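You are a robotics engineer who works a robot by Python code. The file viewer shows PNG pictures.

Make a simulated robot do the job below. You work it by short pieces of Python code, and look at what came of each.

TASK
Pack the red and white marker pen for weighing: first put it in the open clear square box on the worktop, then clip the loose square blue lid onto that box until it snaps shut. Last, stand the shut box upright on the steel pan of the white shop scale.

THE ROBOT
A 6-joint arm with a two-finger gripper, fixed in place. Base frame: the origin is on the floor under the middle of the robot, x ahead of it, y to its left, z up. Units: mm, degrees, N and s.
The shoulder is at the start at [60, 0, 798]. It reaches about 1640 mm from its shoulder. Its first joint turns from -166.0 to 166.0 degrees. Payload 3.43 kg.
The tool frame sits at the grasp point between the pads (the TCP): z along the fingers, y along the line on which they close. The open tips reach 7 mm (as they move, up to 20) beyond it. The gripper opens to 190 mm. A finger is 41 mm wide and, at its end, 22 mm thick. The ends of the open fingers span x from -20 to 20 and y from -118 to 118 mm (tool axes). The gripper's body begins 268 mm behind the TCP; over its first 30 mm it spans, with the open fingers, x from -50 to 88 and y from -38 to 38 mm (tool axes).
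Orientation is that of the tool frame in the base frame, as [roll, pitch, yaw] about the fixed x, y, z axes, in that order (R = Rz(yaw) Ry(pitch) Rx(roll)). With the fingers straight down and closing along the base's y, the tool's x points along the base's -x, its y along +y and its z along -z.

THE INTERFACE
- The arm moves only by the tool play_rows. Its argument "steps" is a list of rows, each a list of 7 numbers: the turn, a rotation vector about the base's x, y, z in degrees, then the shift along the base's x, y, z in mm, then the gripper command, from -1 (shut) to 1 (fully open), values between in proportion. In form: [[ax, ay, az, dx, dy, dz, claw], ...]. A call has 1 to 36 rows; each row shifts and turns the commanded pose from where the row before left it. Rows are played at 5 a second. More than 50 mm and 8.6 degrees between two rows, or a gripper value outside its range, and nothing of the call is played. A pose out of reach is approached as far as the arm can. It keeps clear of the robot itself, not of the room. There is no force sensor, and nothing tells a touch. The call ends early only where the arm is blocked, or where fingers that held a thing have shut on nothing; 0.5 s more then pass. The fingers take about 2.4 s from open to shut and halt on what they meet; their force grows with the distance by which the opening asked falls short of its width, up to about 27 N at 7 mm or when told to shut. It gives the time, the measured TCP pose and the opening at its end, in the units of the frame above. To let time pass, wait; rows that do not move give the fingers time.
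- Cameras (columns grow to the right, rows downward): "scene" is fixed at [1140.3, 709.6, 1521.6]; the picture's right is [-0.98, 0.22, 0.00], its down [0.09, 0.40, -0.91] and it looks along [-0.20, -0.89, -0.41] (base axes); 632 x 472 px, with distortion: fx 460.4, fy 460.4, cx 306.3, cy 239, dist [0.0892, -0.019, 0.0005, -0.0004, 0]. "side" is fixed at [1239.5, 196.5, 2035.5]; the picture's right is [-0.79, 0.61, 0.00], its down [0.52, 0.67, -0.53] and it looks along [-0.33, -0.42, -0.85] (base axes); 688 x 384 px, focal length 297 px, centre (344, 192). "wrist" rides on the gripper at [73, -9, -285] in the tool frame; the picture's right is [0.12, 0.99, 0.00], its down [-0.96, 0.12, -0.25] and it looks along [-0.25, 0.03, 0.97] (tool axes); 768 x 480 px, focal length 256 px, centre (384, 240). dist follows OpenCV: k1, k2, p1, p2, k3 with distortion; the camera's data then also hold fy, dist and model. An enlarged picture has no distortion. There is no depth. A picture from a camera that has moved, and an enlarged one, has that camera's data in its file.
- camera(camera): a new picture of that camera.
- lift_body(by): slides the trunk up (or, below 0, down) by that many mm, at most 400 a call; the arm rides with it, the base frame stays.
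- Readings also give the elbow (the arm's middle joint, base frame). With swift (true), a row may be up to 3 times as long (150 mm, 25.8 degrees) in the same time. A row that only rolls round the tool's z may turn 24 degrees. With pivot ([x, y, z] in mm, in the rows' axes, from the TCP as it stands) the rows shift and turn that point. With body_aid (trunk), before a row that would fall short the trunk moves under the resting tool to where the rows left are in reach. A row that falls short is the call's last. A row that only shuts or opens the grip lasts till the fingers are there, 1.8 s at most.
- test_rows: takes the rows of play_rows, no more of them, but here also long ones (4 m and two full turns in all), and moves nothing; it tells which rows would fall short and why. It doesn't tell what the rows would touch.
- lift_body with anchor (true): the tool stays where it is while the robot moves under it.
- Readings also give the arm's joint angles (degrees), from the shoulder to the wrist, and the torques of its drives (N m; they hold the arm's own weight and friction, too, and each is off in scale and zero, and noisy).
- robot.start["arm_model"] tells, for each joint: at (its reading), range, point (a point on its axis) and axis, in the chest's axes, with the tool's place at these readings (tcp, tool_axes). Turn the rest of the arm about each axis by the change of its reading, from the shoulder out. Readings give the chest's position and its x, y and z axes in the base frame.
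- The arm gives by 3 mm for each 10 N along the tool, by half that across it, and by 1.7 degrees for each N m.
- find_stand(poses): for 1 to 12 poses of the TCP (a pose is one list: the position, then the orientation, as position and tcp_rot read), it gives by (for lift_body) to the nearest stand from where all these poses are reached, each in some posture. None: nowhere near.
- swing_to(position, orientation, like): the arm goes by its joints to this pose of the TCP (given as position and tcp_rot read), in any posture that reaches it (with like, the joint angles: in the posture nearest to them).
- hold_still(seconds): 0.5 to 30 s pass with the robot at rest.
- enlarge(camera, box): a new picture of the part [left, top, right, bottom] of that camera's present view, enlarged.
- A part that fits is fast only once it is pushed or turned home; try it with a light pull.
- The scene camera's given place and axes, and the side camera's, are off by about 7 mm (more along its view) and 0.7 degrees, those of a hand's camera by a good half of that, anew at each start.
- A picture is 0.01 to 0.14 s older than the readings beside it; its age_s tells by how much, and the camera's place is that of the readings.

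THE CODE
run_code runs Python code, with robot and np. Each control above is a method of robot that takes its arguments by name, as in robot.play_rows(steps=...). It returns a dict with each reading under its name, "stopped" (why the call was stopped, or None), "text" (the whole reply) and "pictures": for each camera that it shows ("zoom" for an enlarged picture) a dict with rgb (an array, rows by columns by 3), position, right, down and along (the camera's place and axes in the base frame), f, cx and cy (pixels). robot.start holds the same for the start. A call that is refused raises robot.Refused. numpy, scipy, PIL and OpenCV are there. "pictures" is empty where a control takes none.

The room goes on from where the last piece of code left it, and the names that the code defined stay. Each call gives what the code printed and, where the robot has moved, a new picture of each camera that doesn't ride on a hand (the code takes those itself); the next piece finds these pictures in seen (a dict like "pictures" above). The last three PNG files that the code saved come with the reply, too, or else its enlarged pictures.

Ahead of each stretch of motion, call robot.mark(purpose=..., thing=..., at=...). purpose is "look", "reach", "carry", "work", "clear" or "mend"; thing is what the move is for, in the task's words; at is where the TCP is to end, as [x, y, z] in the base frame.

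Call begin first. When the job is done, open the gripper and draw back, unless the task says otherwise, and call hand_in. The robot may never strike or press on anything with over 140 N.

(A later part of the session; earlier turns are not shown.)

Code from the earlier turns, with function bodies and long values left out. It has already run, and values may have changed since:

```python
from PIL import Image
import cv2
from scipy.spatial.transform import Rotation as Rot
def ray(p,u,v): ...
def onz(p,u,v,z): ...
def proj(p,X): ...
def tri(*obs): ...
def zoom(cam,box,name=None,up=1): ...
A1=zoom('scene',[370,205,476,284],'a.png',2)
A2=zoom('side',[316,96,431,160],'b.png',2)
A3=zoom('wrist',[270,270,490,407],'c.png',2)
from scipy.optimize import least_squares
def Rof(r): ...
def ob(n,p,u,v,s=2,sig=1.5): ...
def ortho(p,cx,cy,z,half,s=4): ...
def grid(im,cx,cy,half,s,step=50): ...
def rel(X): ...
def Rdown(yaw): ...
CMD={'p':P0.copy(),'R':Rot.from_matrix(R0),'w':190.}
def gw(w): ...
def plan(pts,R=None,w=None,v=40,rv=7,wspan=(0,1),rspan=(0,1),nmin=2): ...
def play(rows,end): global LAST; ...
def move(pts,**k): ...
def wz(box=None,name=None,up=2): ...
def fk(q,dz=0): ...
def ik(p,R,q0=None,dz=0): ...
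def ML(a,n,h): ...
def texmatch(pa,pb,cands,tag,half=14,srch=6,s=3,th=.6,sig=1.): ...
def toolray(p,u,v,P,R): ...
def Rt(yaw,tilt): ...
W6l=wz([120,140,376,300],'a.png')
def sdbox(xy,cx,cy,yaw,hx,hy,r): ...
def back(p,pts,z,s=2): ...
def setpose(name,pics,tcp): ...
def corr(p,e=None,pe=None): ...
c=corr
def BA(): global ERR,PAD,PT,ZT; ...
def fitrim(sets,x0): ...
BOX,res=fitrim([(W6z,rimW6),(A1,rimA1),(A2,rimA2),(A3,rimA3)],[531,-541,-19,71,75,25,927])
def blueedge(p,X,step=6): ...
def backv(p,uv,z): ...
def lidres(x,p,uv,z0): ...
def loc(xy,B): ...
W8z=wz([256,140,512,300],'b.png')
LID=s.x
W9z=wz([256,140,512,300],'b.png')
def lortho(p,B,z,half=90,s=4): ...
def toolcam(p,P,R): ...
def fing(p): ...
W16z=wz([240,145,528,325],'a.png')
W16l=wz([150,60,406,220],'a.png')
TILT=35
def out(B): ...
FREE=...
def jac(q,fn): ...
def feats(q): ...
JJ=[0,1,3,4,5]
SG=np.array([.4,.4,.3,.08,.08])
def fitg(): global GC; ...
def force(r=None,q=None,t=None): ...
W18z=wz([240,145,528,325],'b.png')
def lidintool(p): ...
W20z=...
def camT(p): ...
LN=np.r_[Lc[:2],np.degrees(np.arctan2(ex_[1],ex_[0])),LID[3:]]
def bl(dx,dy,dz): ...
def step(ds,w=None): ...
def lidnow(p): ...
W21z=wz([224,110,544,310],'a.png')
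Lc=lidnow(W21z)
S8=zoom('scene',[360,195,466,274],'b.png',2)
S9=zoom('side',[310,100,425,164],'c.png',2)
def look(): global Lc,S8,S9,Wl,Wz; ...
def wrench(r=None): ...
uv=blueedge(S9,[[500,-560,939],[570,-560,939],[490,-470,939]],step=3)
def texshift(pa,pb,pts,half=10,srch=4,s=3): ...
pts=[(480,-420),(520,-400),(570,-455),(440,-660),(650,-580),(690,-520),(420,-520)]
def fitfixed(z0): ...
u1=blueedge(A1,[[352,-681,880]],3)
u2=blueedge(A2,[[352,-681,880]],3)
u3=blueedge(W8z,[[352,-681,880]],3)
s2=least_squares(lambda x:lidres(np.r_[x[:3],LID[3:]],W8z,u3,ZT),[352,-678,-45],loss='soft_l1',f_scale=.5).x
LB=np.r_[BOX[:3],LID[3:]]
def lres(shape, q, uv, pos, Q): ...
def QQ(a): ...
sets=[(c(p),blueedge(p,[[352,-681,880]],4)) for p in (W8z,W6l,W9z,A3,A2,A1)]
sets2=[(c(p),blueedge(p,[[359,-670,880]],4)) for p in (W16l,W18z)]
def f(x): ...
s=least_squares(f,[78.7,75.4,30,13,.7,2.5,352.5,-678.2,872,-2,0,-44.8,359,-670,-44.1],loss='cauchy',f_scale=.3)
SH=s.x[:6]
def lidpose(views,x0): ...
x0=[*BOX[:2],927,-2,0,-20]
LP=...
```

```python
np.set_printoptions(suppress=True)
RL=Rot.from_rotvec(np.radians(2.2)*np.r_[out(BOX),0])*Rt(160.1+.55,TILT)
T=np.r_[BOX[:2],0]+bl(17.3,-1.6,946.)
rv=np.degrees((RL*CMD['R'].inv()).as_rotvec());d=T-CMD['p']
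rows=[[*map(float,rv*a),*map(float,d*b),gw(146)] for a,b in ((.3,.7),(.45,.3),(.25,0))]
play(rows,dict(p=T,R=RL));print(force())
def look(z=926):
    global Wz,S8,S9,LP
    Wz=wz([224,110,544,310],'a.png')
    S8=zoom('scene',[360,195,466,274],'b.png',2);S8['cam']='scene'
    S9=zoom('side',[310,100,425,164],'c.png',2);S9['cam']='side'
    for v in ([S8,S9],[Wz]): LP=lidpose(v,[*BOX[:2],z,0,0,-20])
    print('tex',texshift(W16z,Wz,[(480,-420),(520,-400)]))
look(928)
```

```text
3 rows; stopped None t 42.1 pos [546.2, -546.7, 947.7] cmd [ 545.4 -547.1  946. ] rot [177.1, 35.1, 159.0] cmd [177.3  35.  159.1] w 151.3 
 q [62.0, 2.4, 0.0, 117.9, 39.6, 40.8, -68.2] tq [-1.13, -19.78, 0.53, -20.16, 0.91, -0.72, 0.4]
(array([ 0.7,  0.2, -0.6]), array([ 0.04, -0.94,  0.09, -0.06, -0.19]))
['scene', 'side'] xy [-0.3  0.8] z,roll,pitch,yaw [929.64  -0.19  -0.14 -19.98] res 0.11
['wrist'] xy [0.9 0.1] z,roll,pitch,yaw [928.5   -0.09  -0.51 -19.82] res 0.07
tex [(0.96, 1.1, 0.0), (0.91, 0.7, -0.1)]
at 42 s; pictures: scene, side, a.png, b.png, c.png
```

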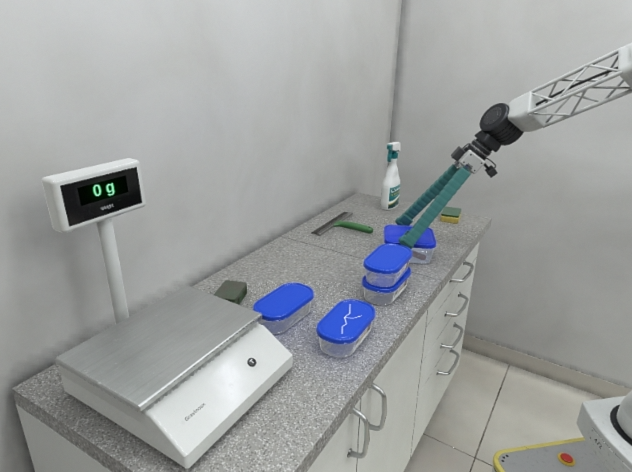

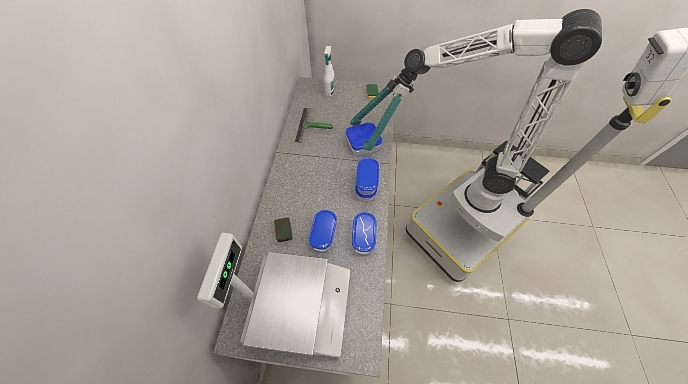

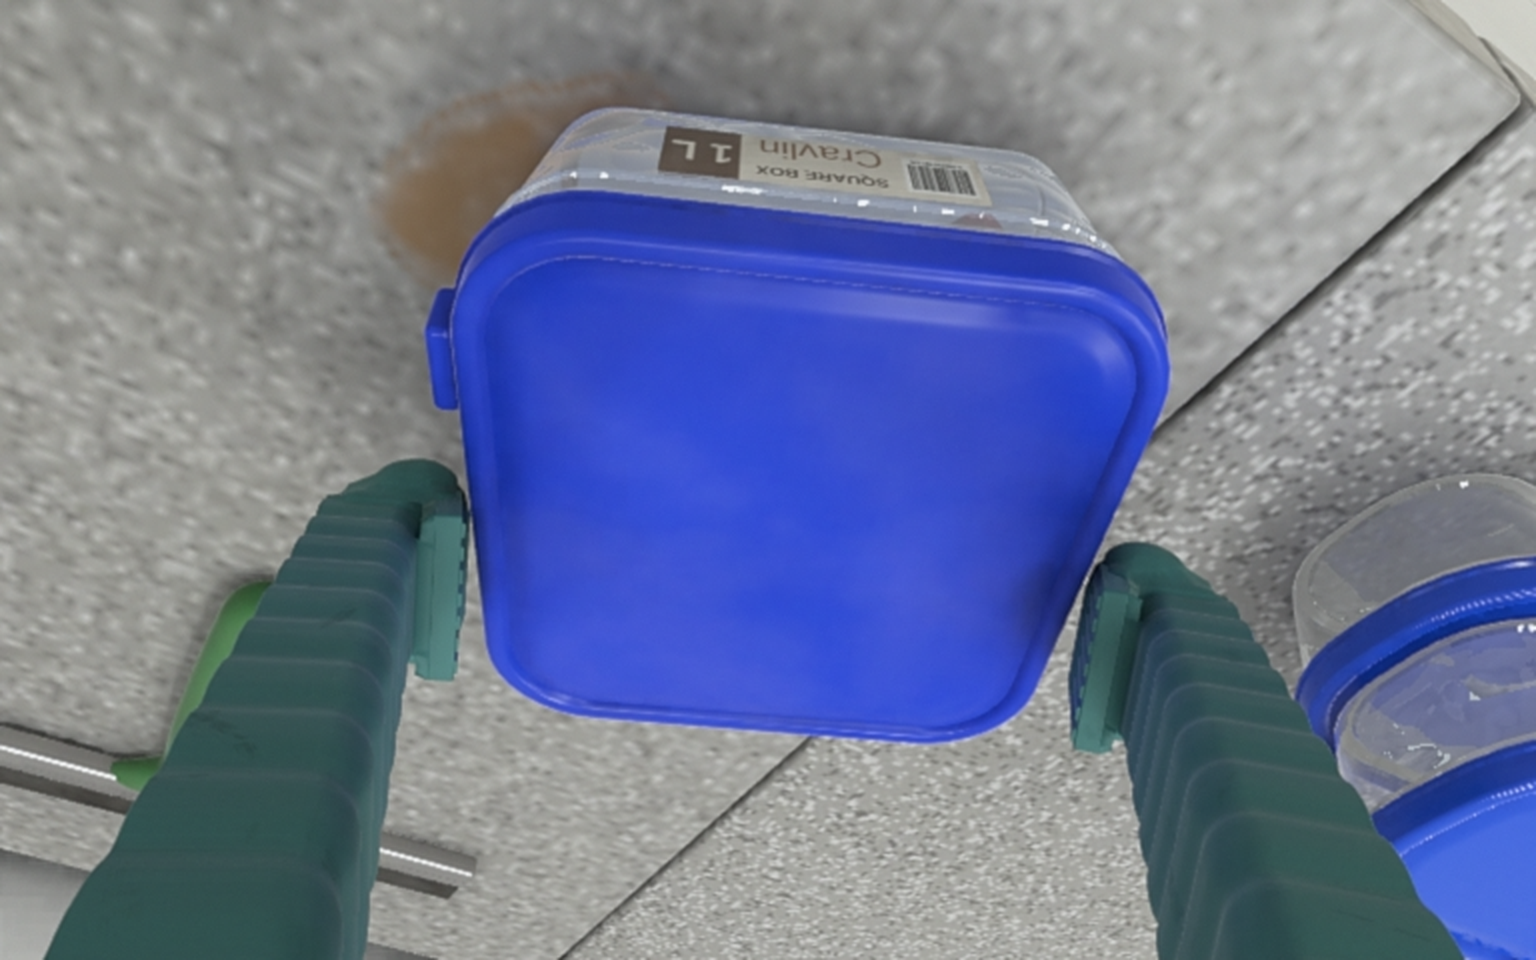

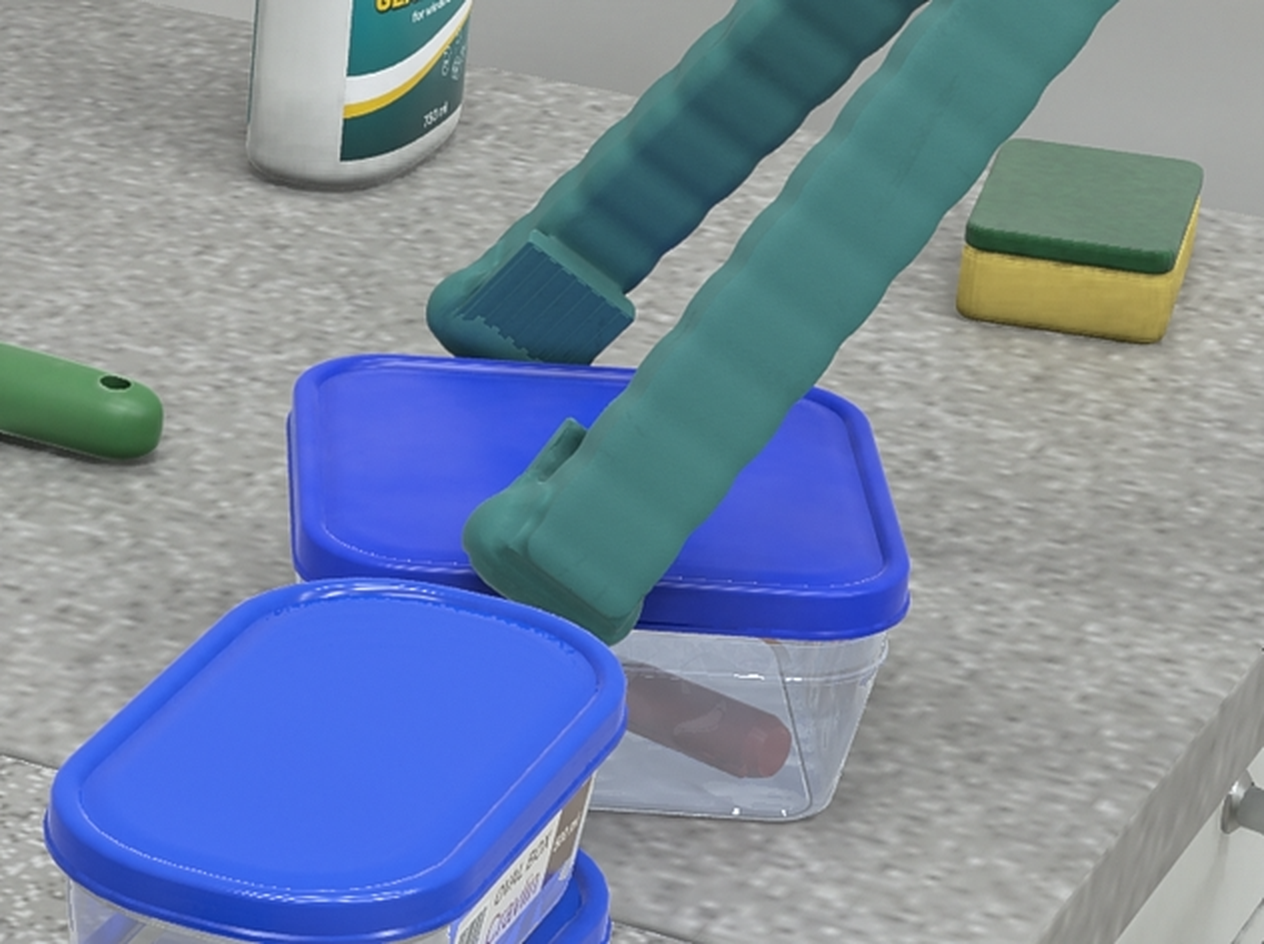

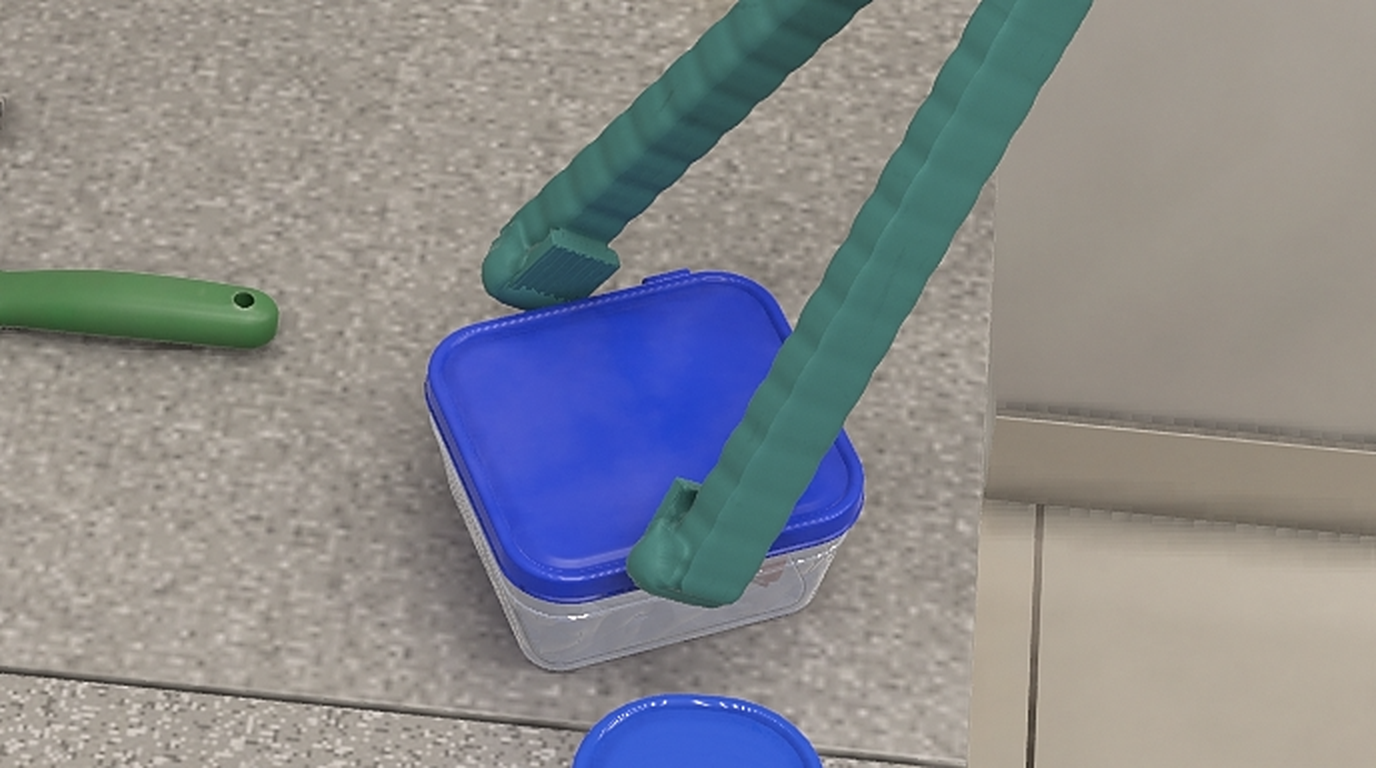

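```python
FREE.append((LAST['joint angles'],LAST['joint torques']));fitg()
robot.mark(purpose='work',thing='square blue lid',at=[float(CMD['p'][0]),float(CMD['p'][1]),933.])
step([bl(.2,-.5,-2.5),bl(0,0,-3.5),bl(0,0,-3.5)]);print(wrench())
look(922)
```

```text
[89.52 28.91  5.95 -1.17  2.38 -5.79  0.08 -0.12] 1.0463964808538802
3 rows; stopped None t 43.1 pos [545.2, -547.4, 937.4] cmd [ 545.4 -547.7  936.5] rot [177.0, 35.1, 159.1] cmd [177.3  35.  159.1] w 151.3 
 q [62.1, 2.9, 0.0, 118.5, 40.4, 40.0, -69.3] tq [-1.72, -20.07, 0.29, -20.04, 0.8, -0.56, 0.36]
 F (array([ 0.6, -0.1, -0.3]), array([-0.55, -0.65,  0.1 , -0.16, -0.04]))
('Fz +y,-y', array([ 1. , -0.9]), 'res', array([-0.55, -0.63,  0.13, -0.06,  0.06]))
['scene', 'side'] xy [ 0.3 -0.9] z,roll,pitch,yaw [920.12   0.    -0.09 -20.02] res 0.13
['wrist'] xy [ 0.3 -1.7] z,roll,pitch,yaw [918.95  -0.03  -0.35 -19.85] res 0.09
tex [(0.97, -0.3, -0.1), (0.92, -0.5, -0.5)]
at 43 s; pictures: scene, side, a.png, b.png, c.png
```

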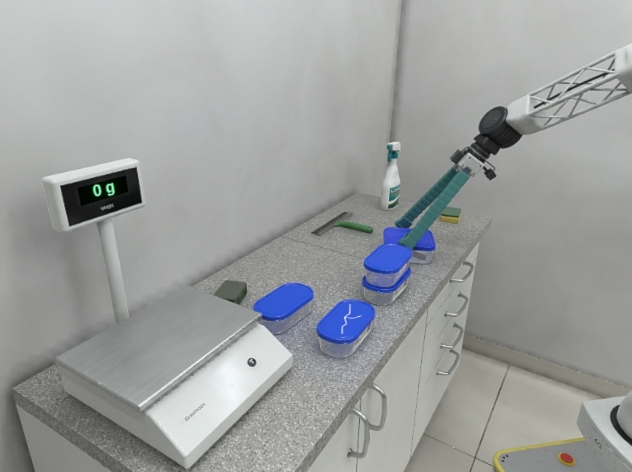

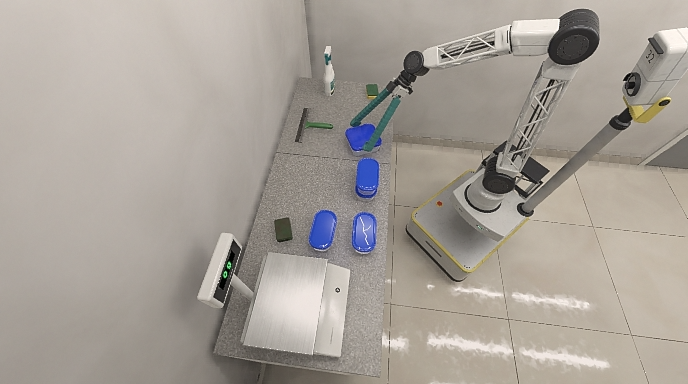

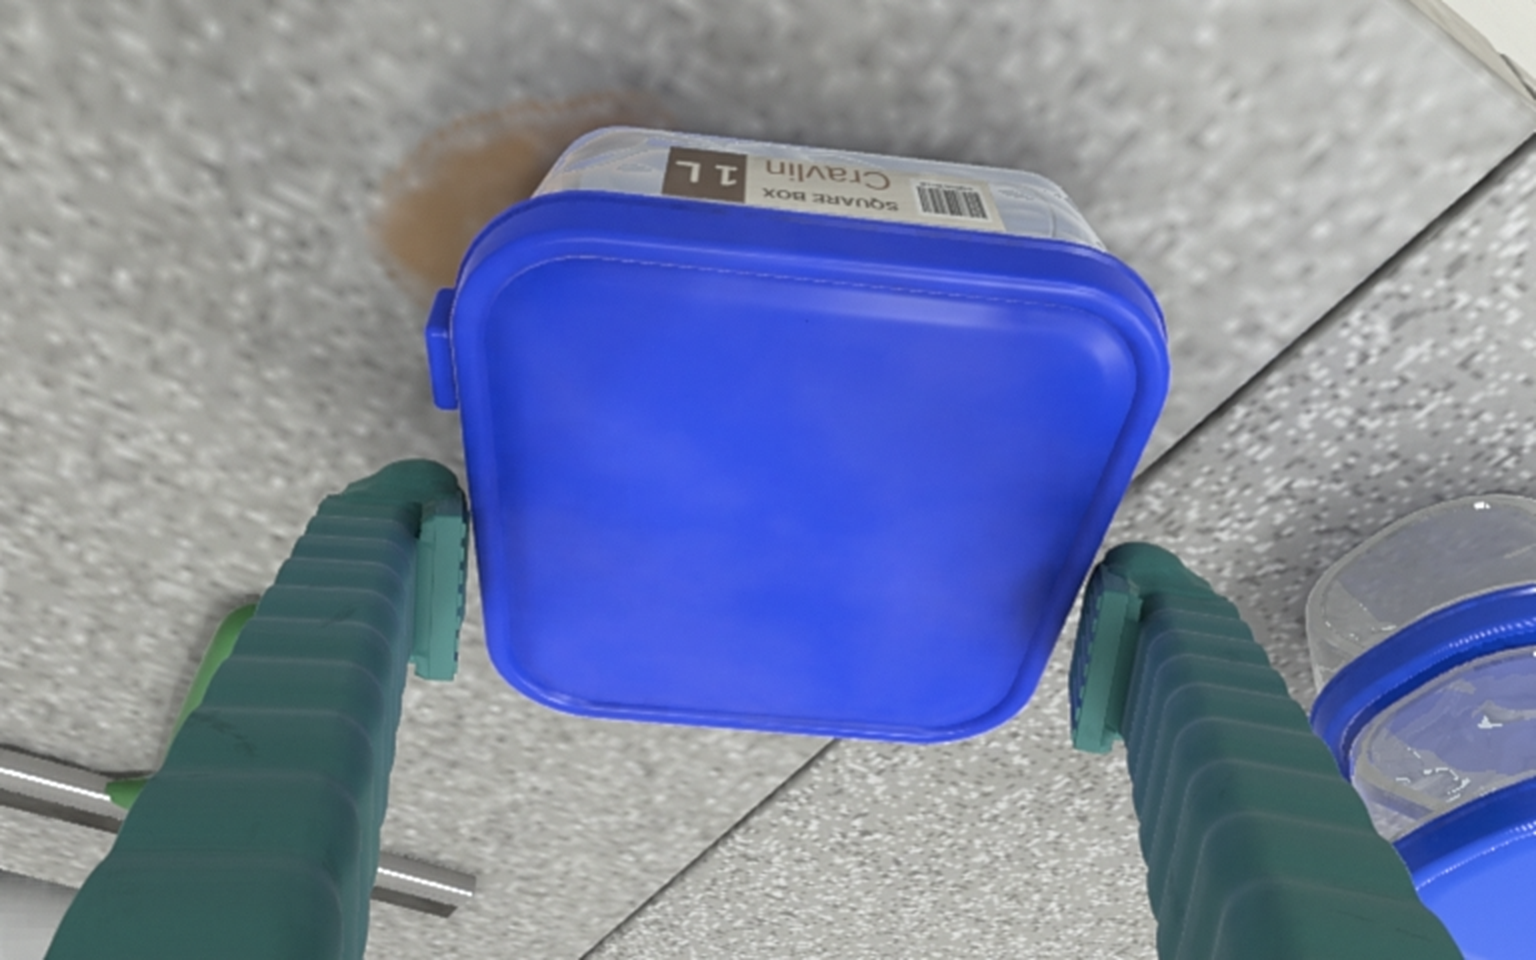

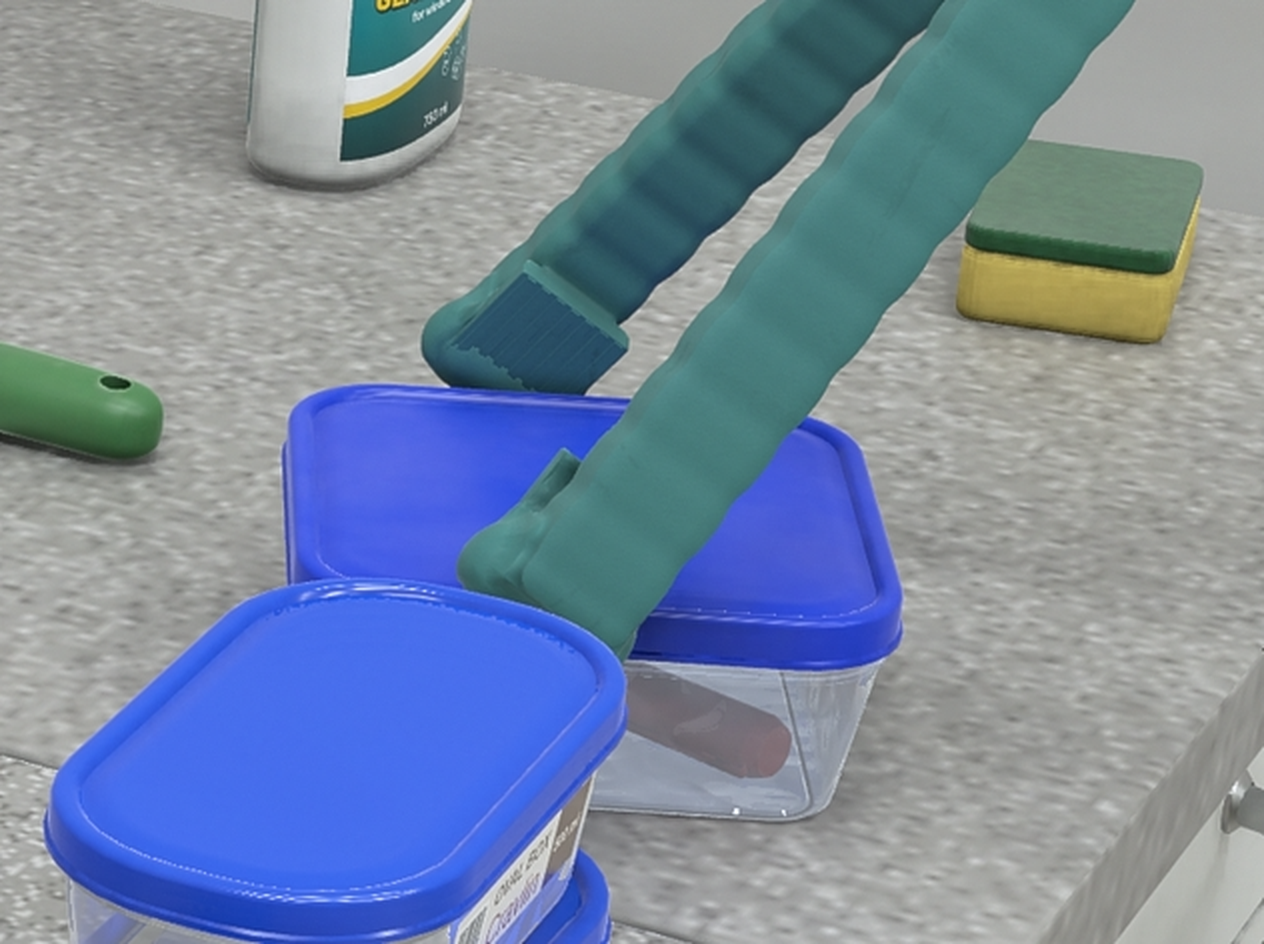

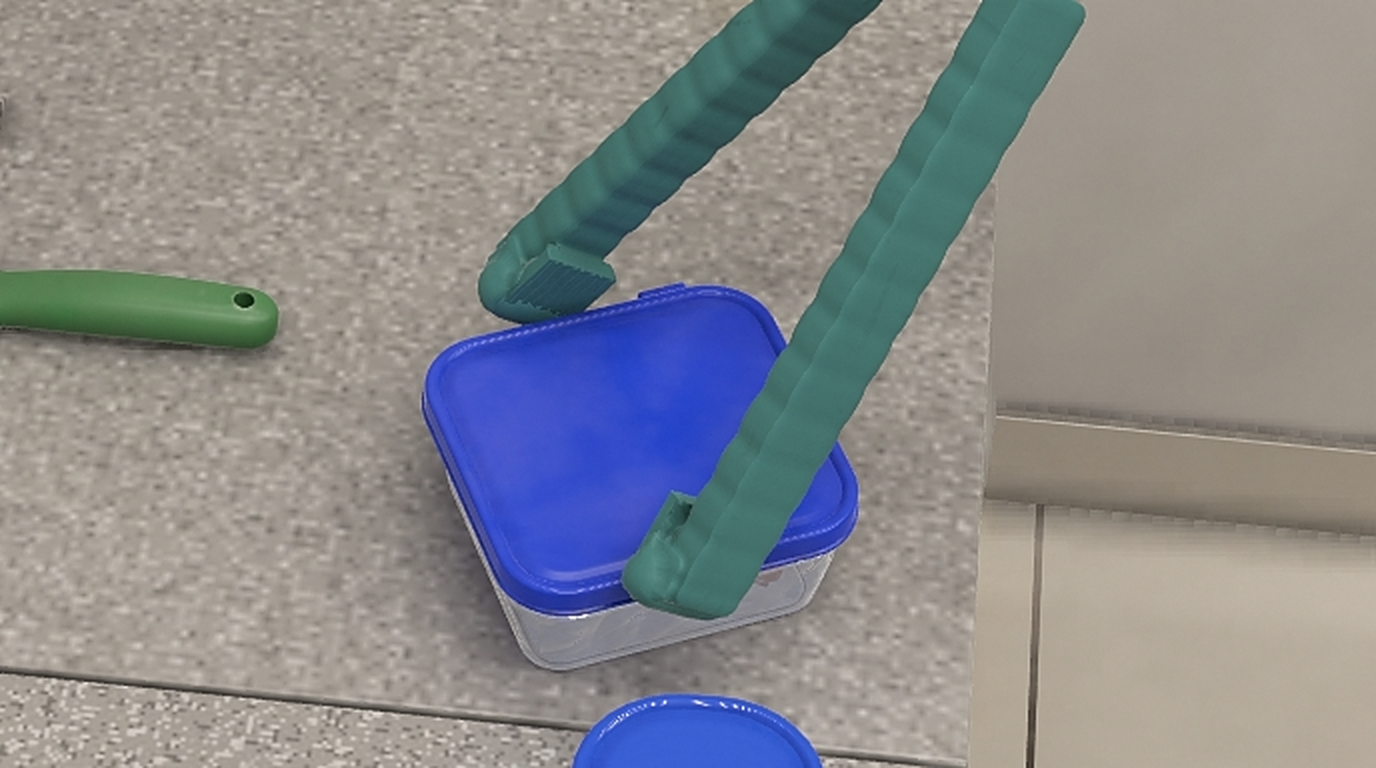

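```python
step([bl(0,0.3,-2),bl(0,0,-2),bl(0,0,-2.5),bl(0,0,-2.5),bl(0,0,-2.5)],w=140);print(wrench())
look(916)
```

```text
5 rows; stopped None t 44.4 pos [544.4, -546.2, 932.6] cmd [ 545.5 -547.4  925. ] rot [177.2, 34.9, 159.0] cmd [177.3  35.  159.1] w 151.3 
 q [62.0, 3.0, 0.0, 118.8, 40.3, 39.6, -69.3] tq [2.15, -9.31, 0.12, -4.95, -3.39, 1.61, 0.26]
 F (array([ 9.2, -3. , 16.6]), array([ 3.32, 10.17, 15.14, -4.33,  2.13]))
('Fz +y,-y', array([14.4,  9.9]), 'res', array([ 3.32, -6.59,  0.44, -0.81,  0.88]))
['scene', 'side'] xy [-0.5 -0.1] z,roll,pitch,yaw [915.85  -0.04   0.13 -20.04] res 0.09
['wrist'] xy [ 0.8 -0.6] z,roll,pitch,yaw [915.81  -0.06  -0.16 -19.97] res 0.08
tex [(0.97, 1.3, 0.5), (0.91, 0.9, 0.3)]
at 44 s; pictures: scene, side, a.png, b.png, c.png
```

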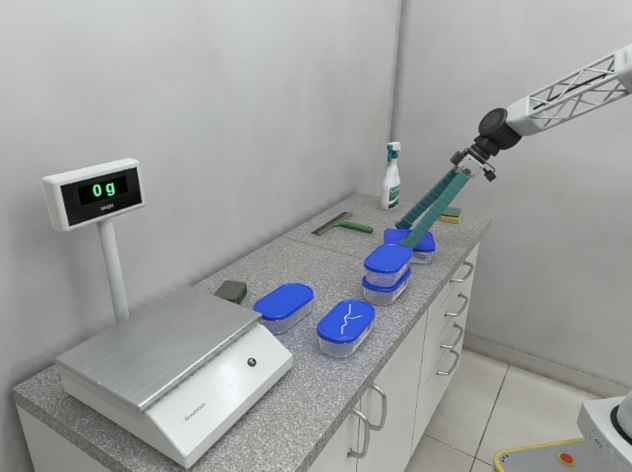

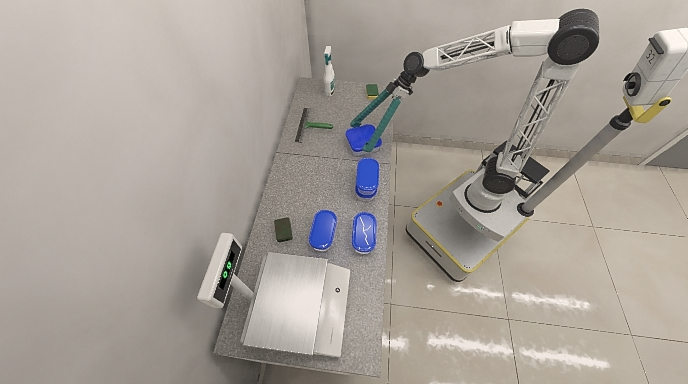

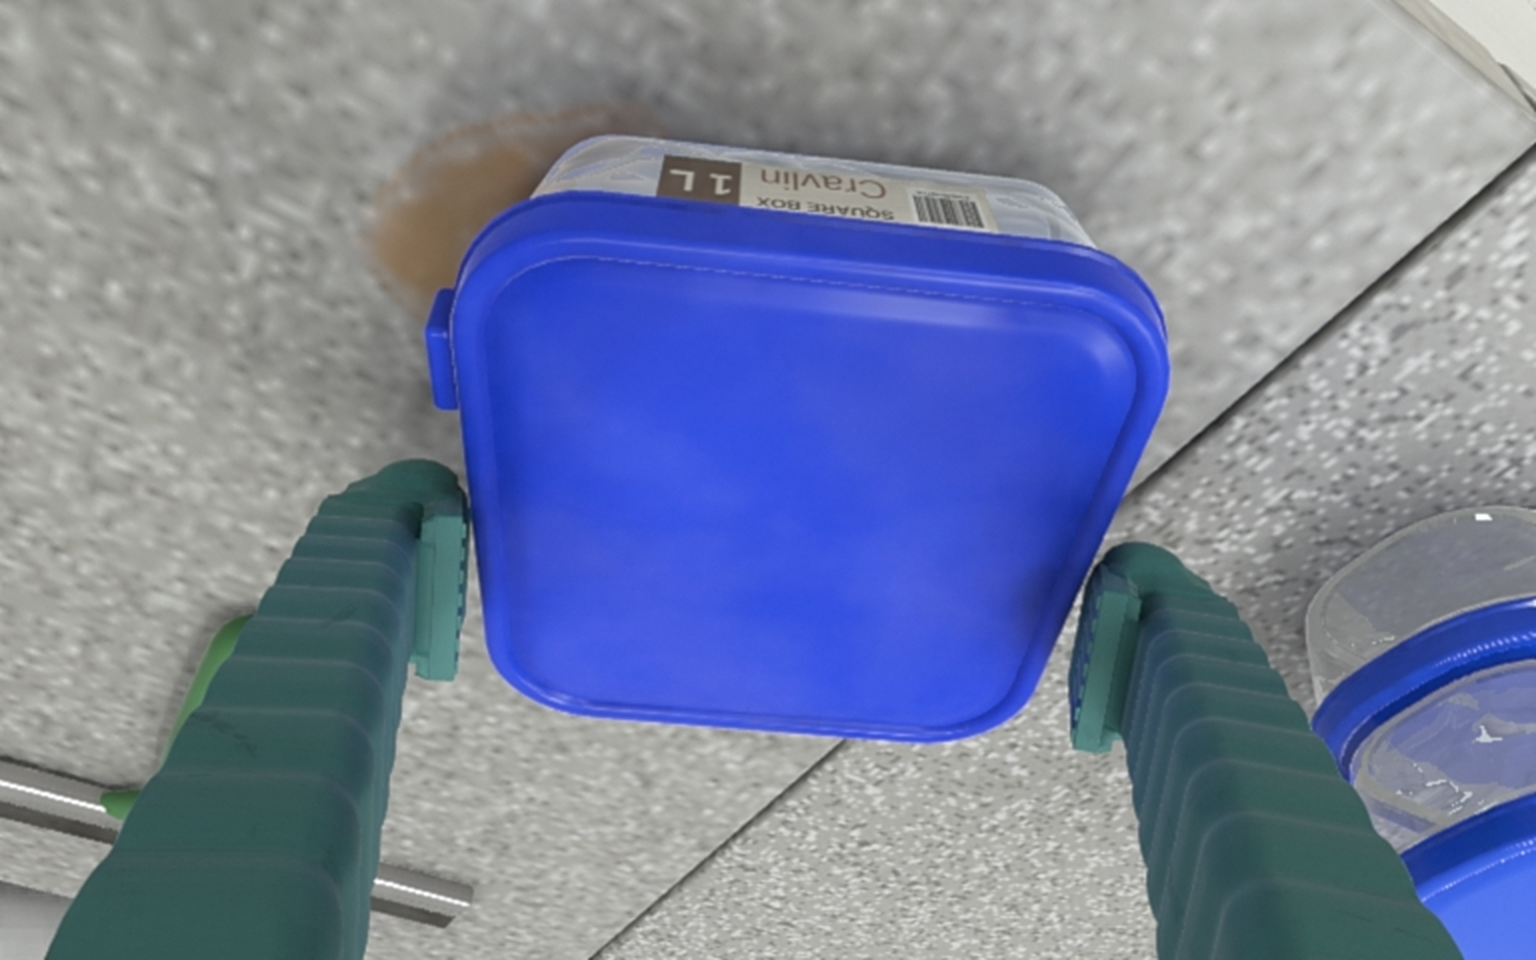

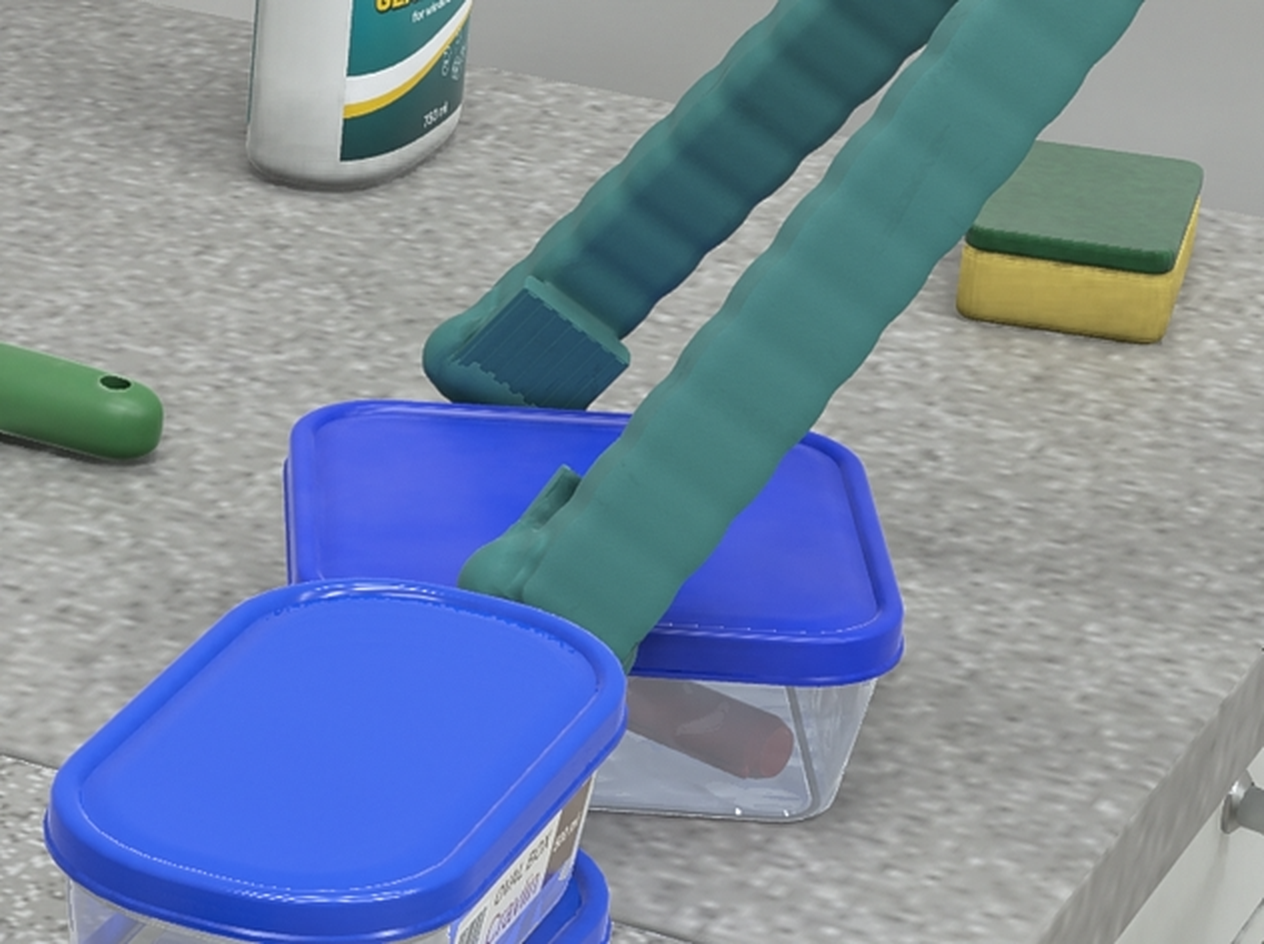

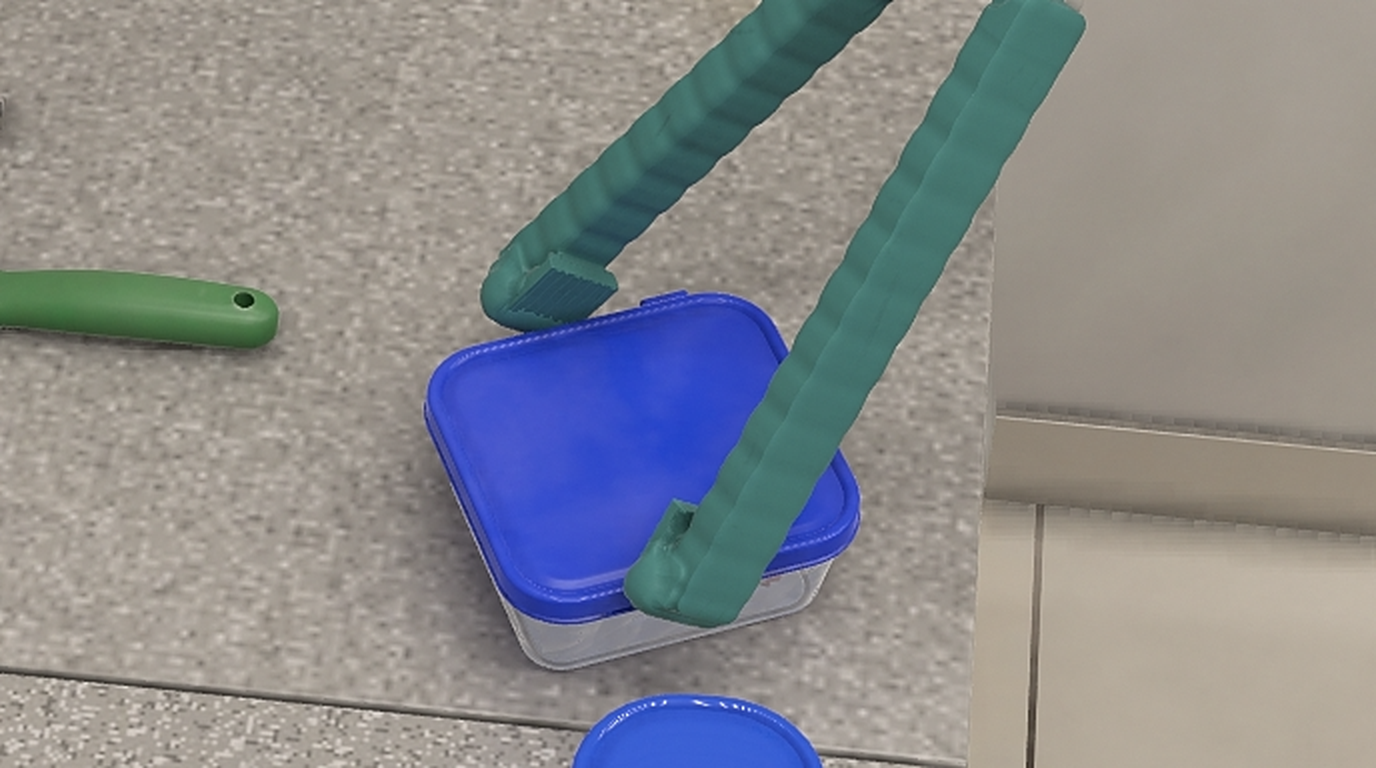

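```python
Wa=Wz;S8a=S8
step([bl(1.8,0,-2),bl(1.0,0,-2),bl(.7,0,-2),bl(0,0,0)]);print(wrench())
look(916)
```

```text
4 rows; stopped None t 45.3 pos [544.3, -546.4, 932.3] cmd [ 548.8 -548.6  919. ] rot [177.1, 34.3, 159.0] cmd [177.3  35.  159.1] w 151.3 
 q [61.7, 3.2, 0.0, 118.4, 39.3, 39.9, -68.2] tq [1.75, -0.04, 0.3, -1.04, -4.27, -0.49, 0.31]
 F (array([ 3.9,  4.4, 29.8]), array([ 2.92, 19.67, 19.06, -5.2 ,  0.05]))
('Fz +y,-y', array([29.6,  1.2]), 'res', array([ 2.92, -0.46,  1.61,  0.28, -0.31]))
['scene', 'side'] xy [-0.6 -0.2] z,roll,pitch,yaw [915.78  -0.02   0.17 -20.08] res 0.1
['wrist'] xy [ 0.1 -0.2] z,roll,pitch,yaw [916.74   0.01  -0.13 -19.99] res 0.09
tex [(0.96, 1.2, 1.5), (0.91, 1.2, 1.5)]
at 45 s; pictures: scene, side, a.png, b.png, c.png
```

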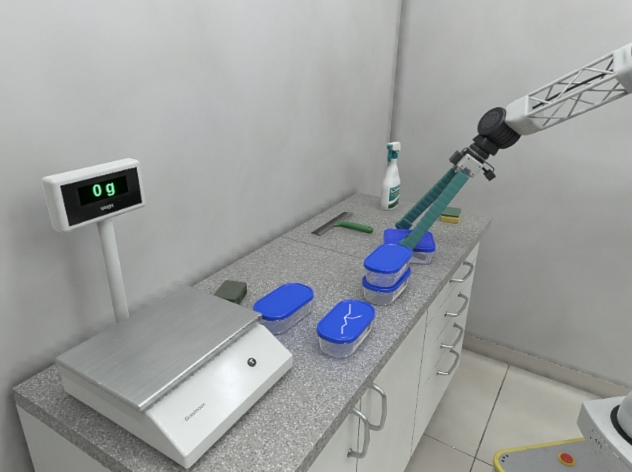

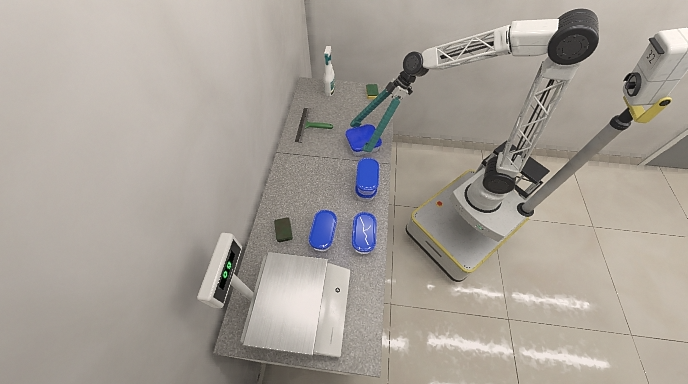

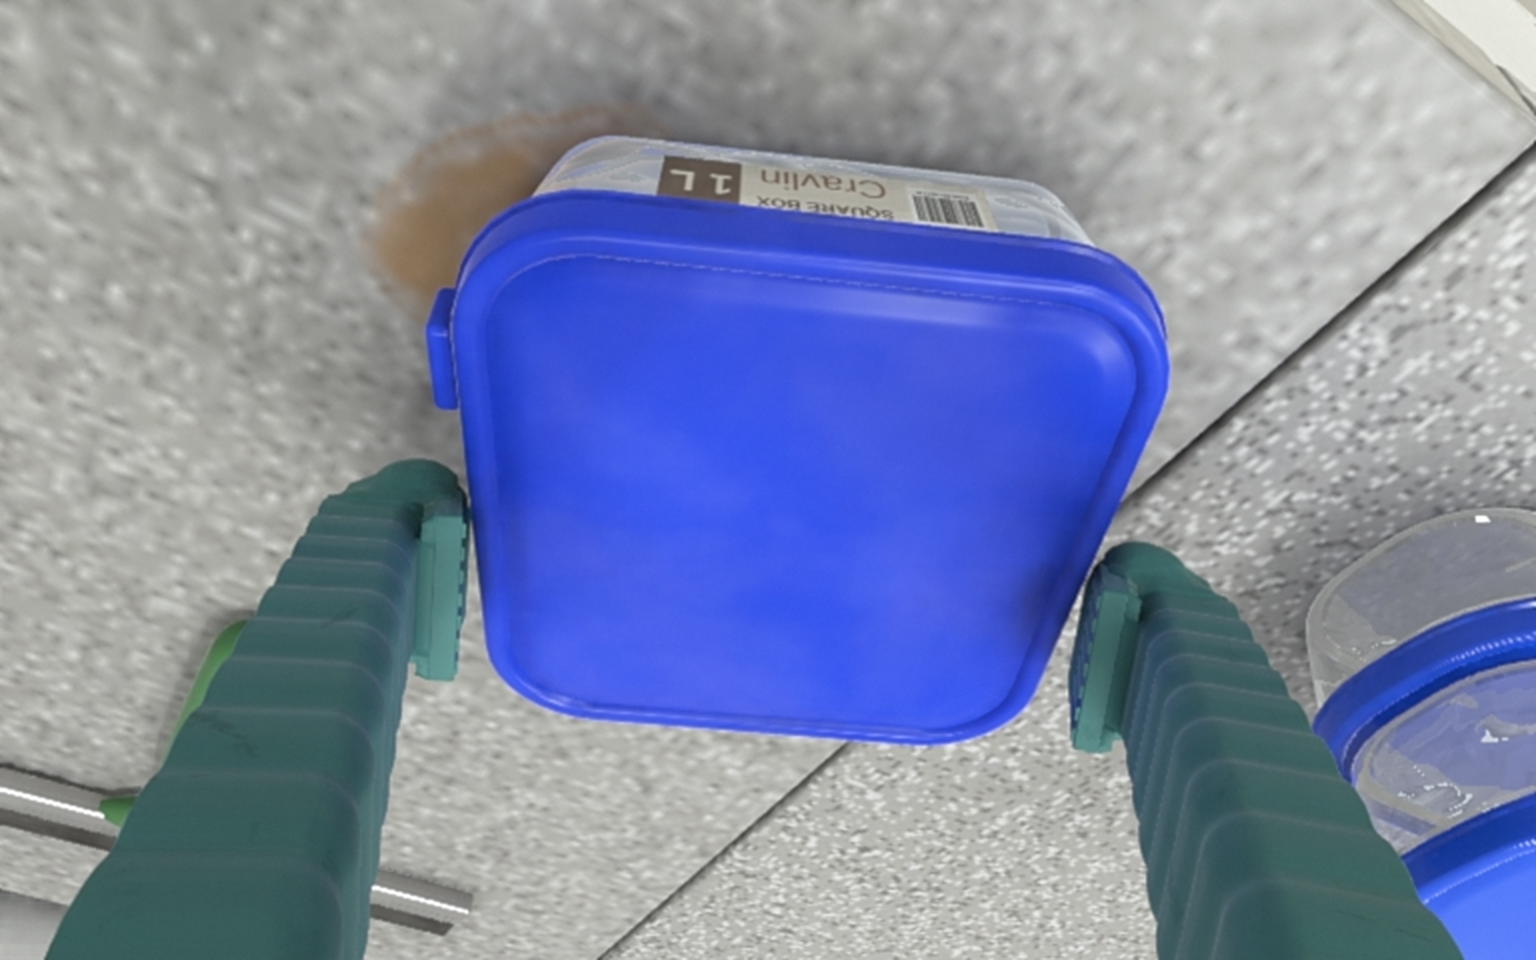

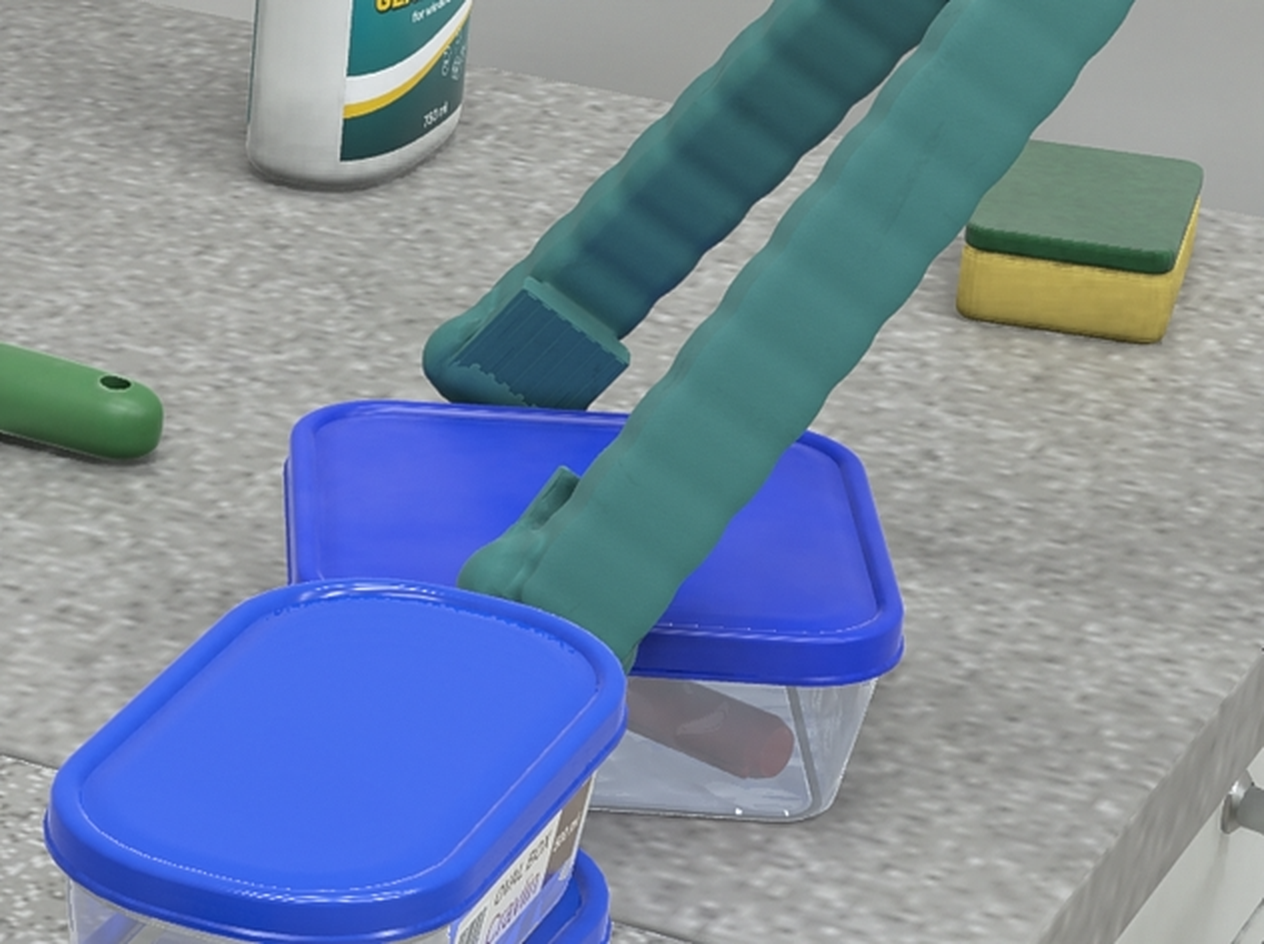

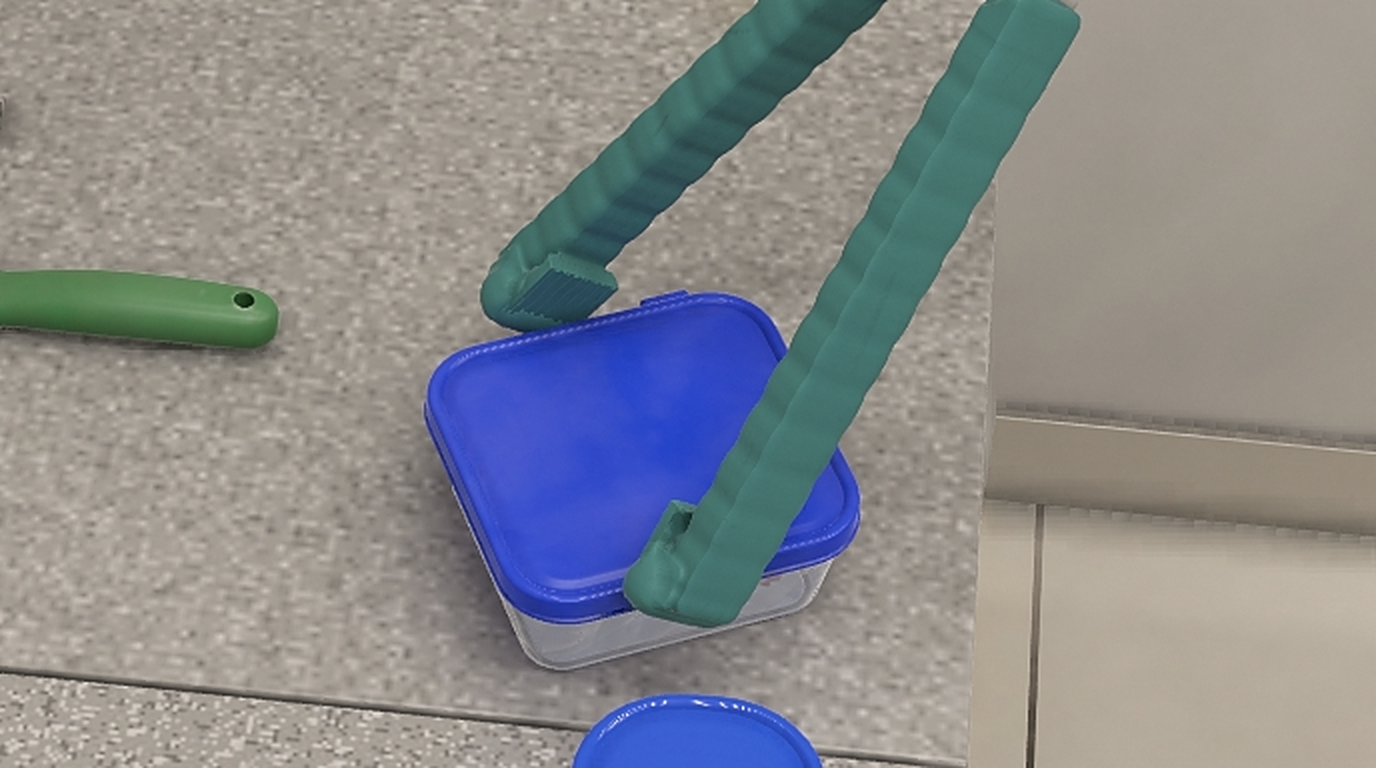

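```python
robot.mark(purpose='work',thing='square blue lid',at=[545.,-547.,945.])
step([bl(-2,0,6),bl(-1.8,0,7),bl(0,0,6),bl(0,0,6)])
look(928)
```

```text
4 rows; stopped None t 46.6 pos [544.6, -546.9, 944.2] cmd [ 545.2 -547.3  944. ] rot [177.0, 35.1, 159.0] cmd [177.3  35.  159.1] w 151.3 
 q [62.1, 2.5, 0.0, 117.9, 39.7, 40.7, -68.5] tq [-1.17, -19.96, 0.34, -20.02, 0.97, -0.77, 0.36]
 F (array([ 0.4,  0.3, -0.4]), array([-0.  , -0.87,  0.23,  0.  , -0.22]))
['scene', 'side'] xy [-0.5 -0.6] z,roll,pitch,yaw [927.56   0.    -0.31 -19.96] res 0.1
['wrist'] xy [-0.2  0.3] z,roll,pitch,yaw [927.69  -0.02  -0.57 -19.91] res 0.08
tex [(0.96, 0.5, 1.6), (0.91, 0.1, 1.8)]
at 47 s; pictures: scene, side, a.png, b.png, c.png
```

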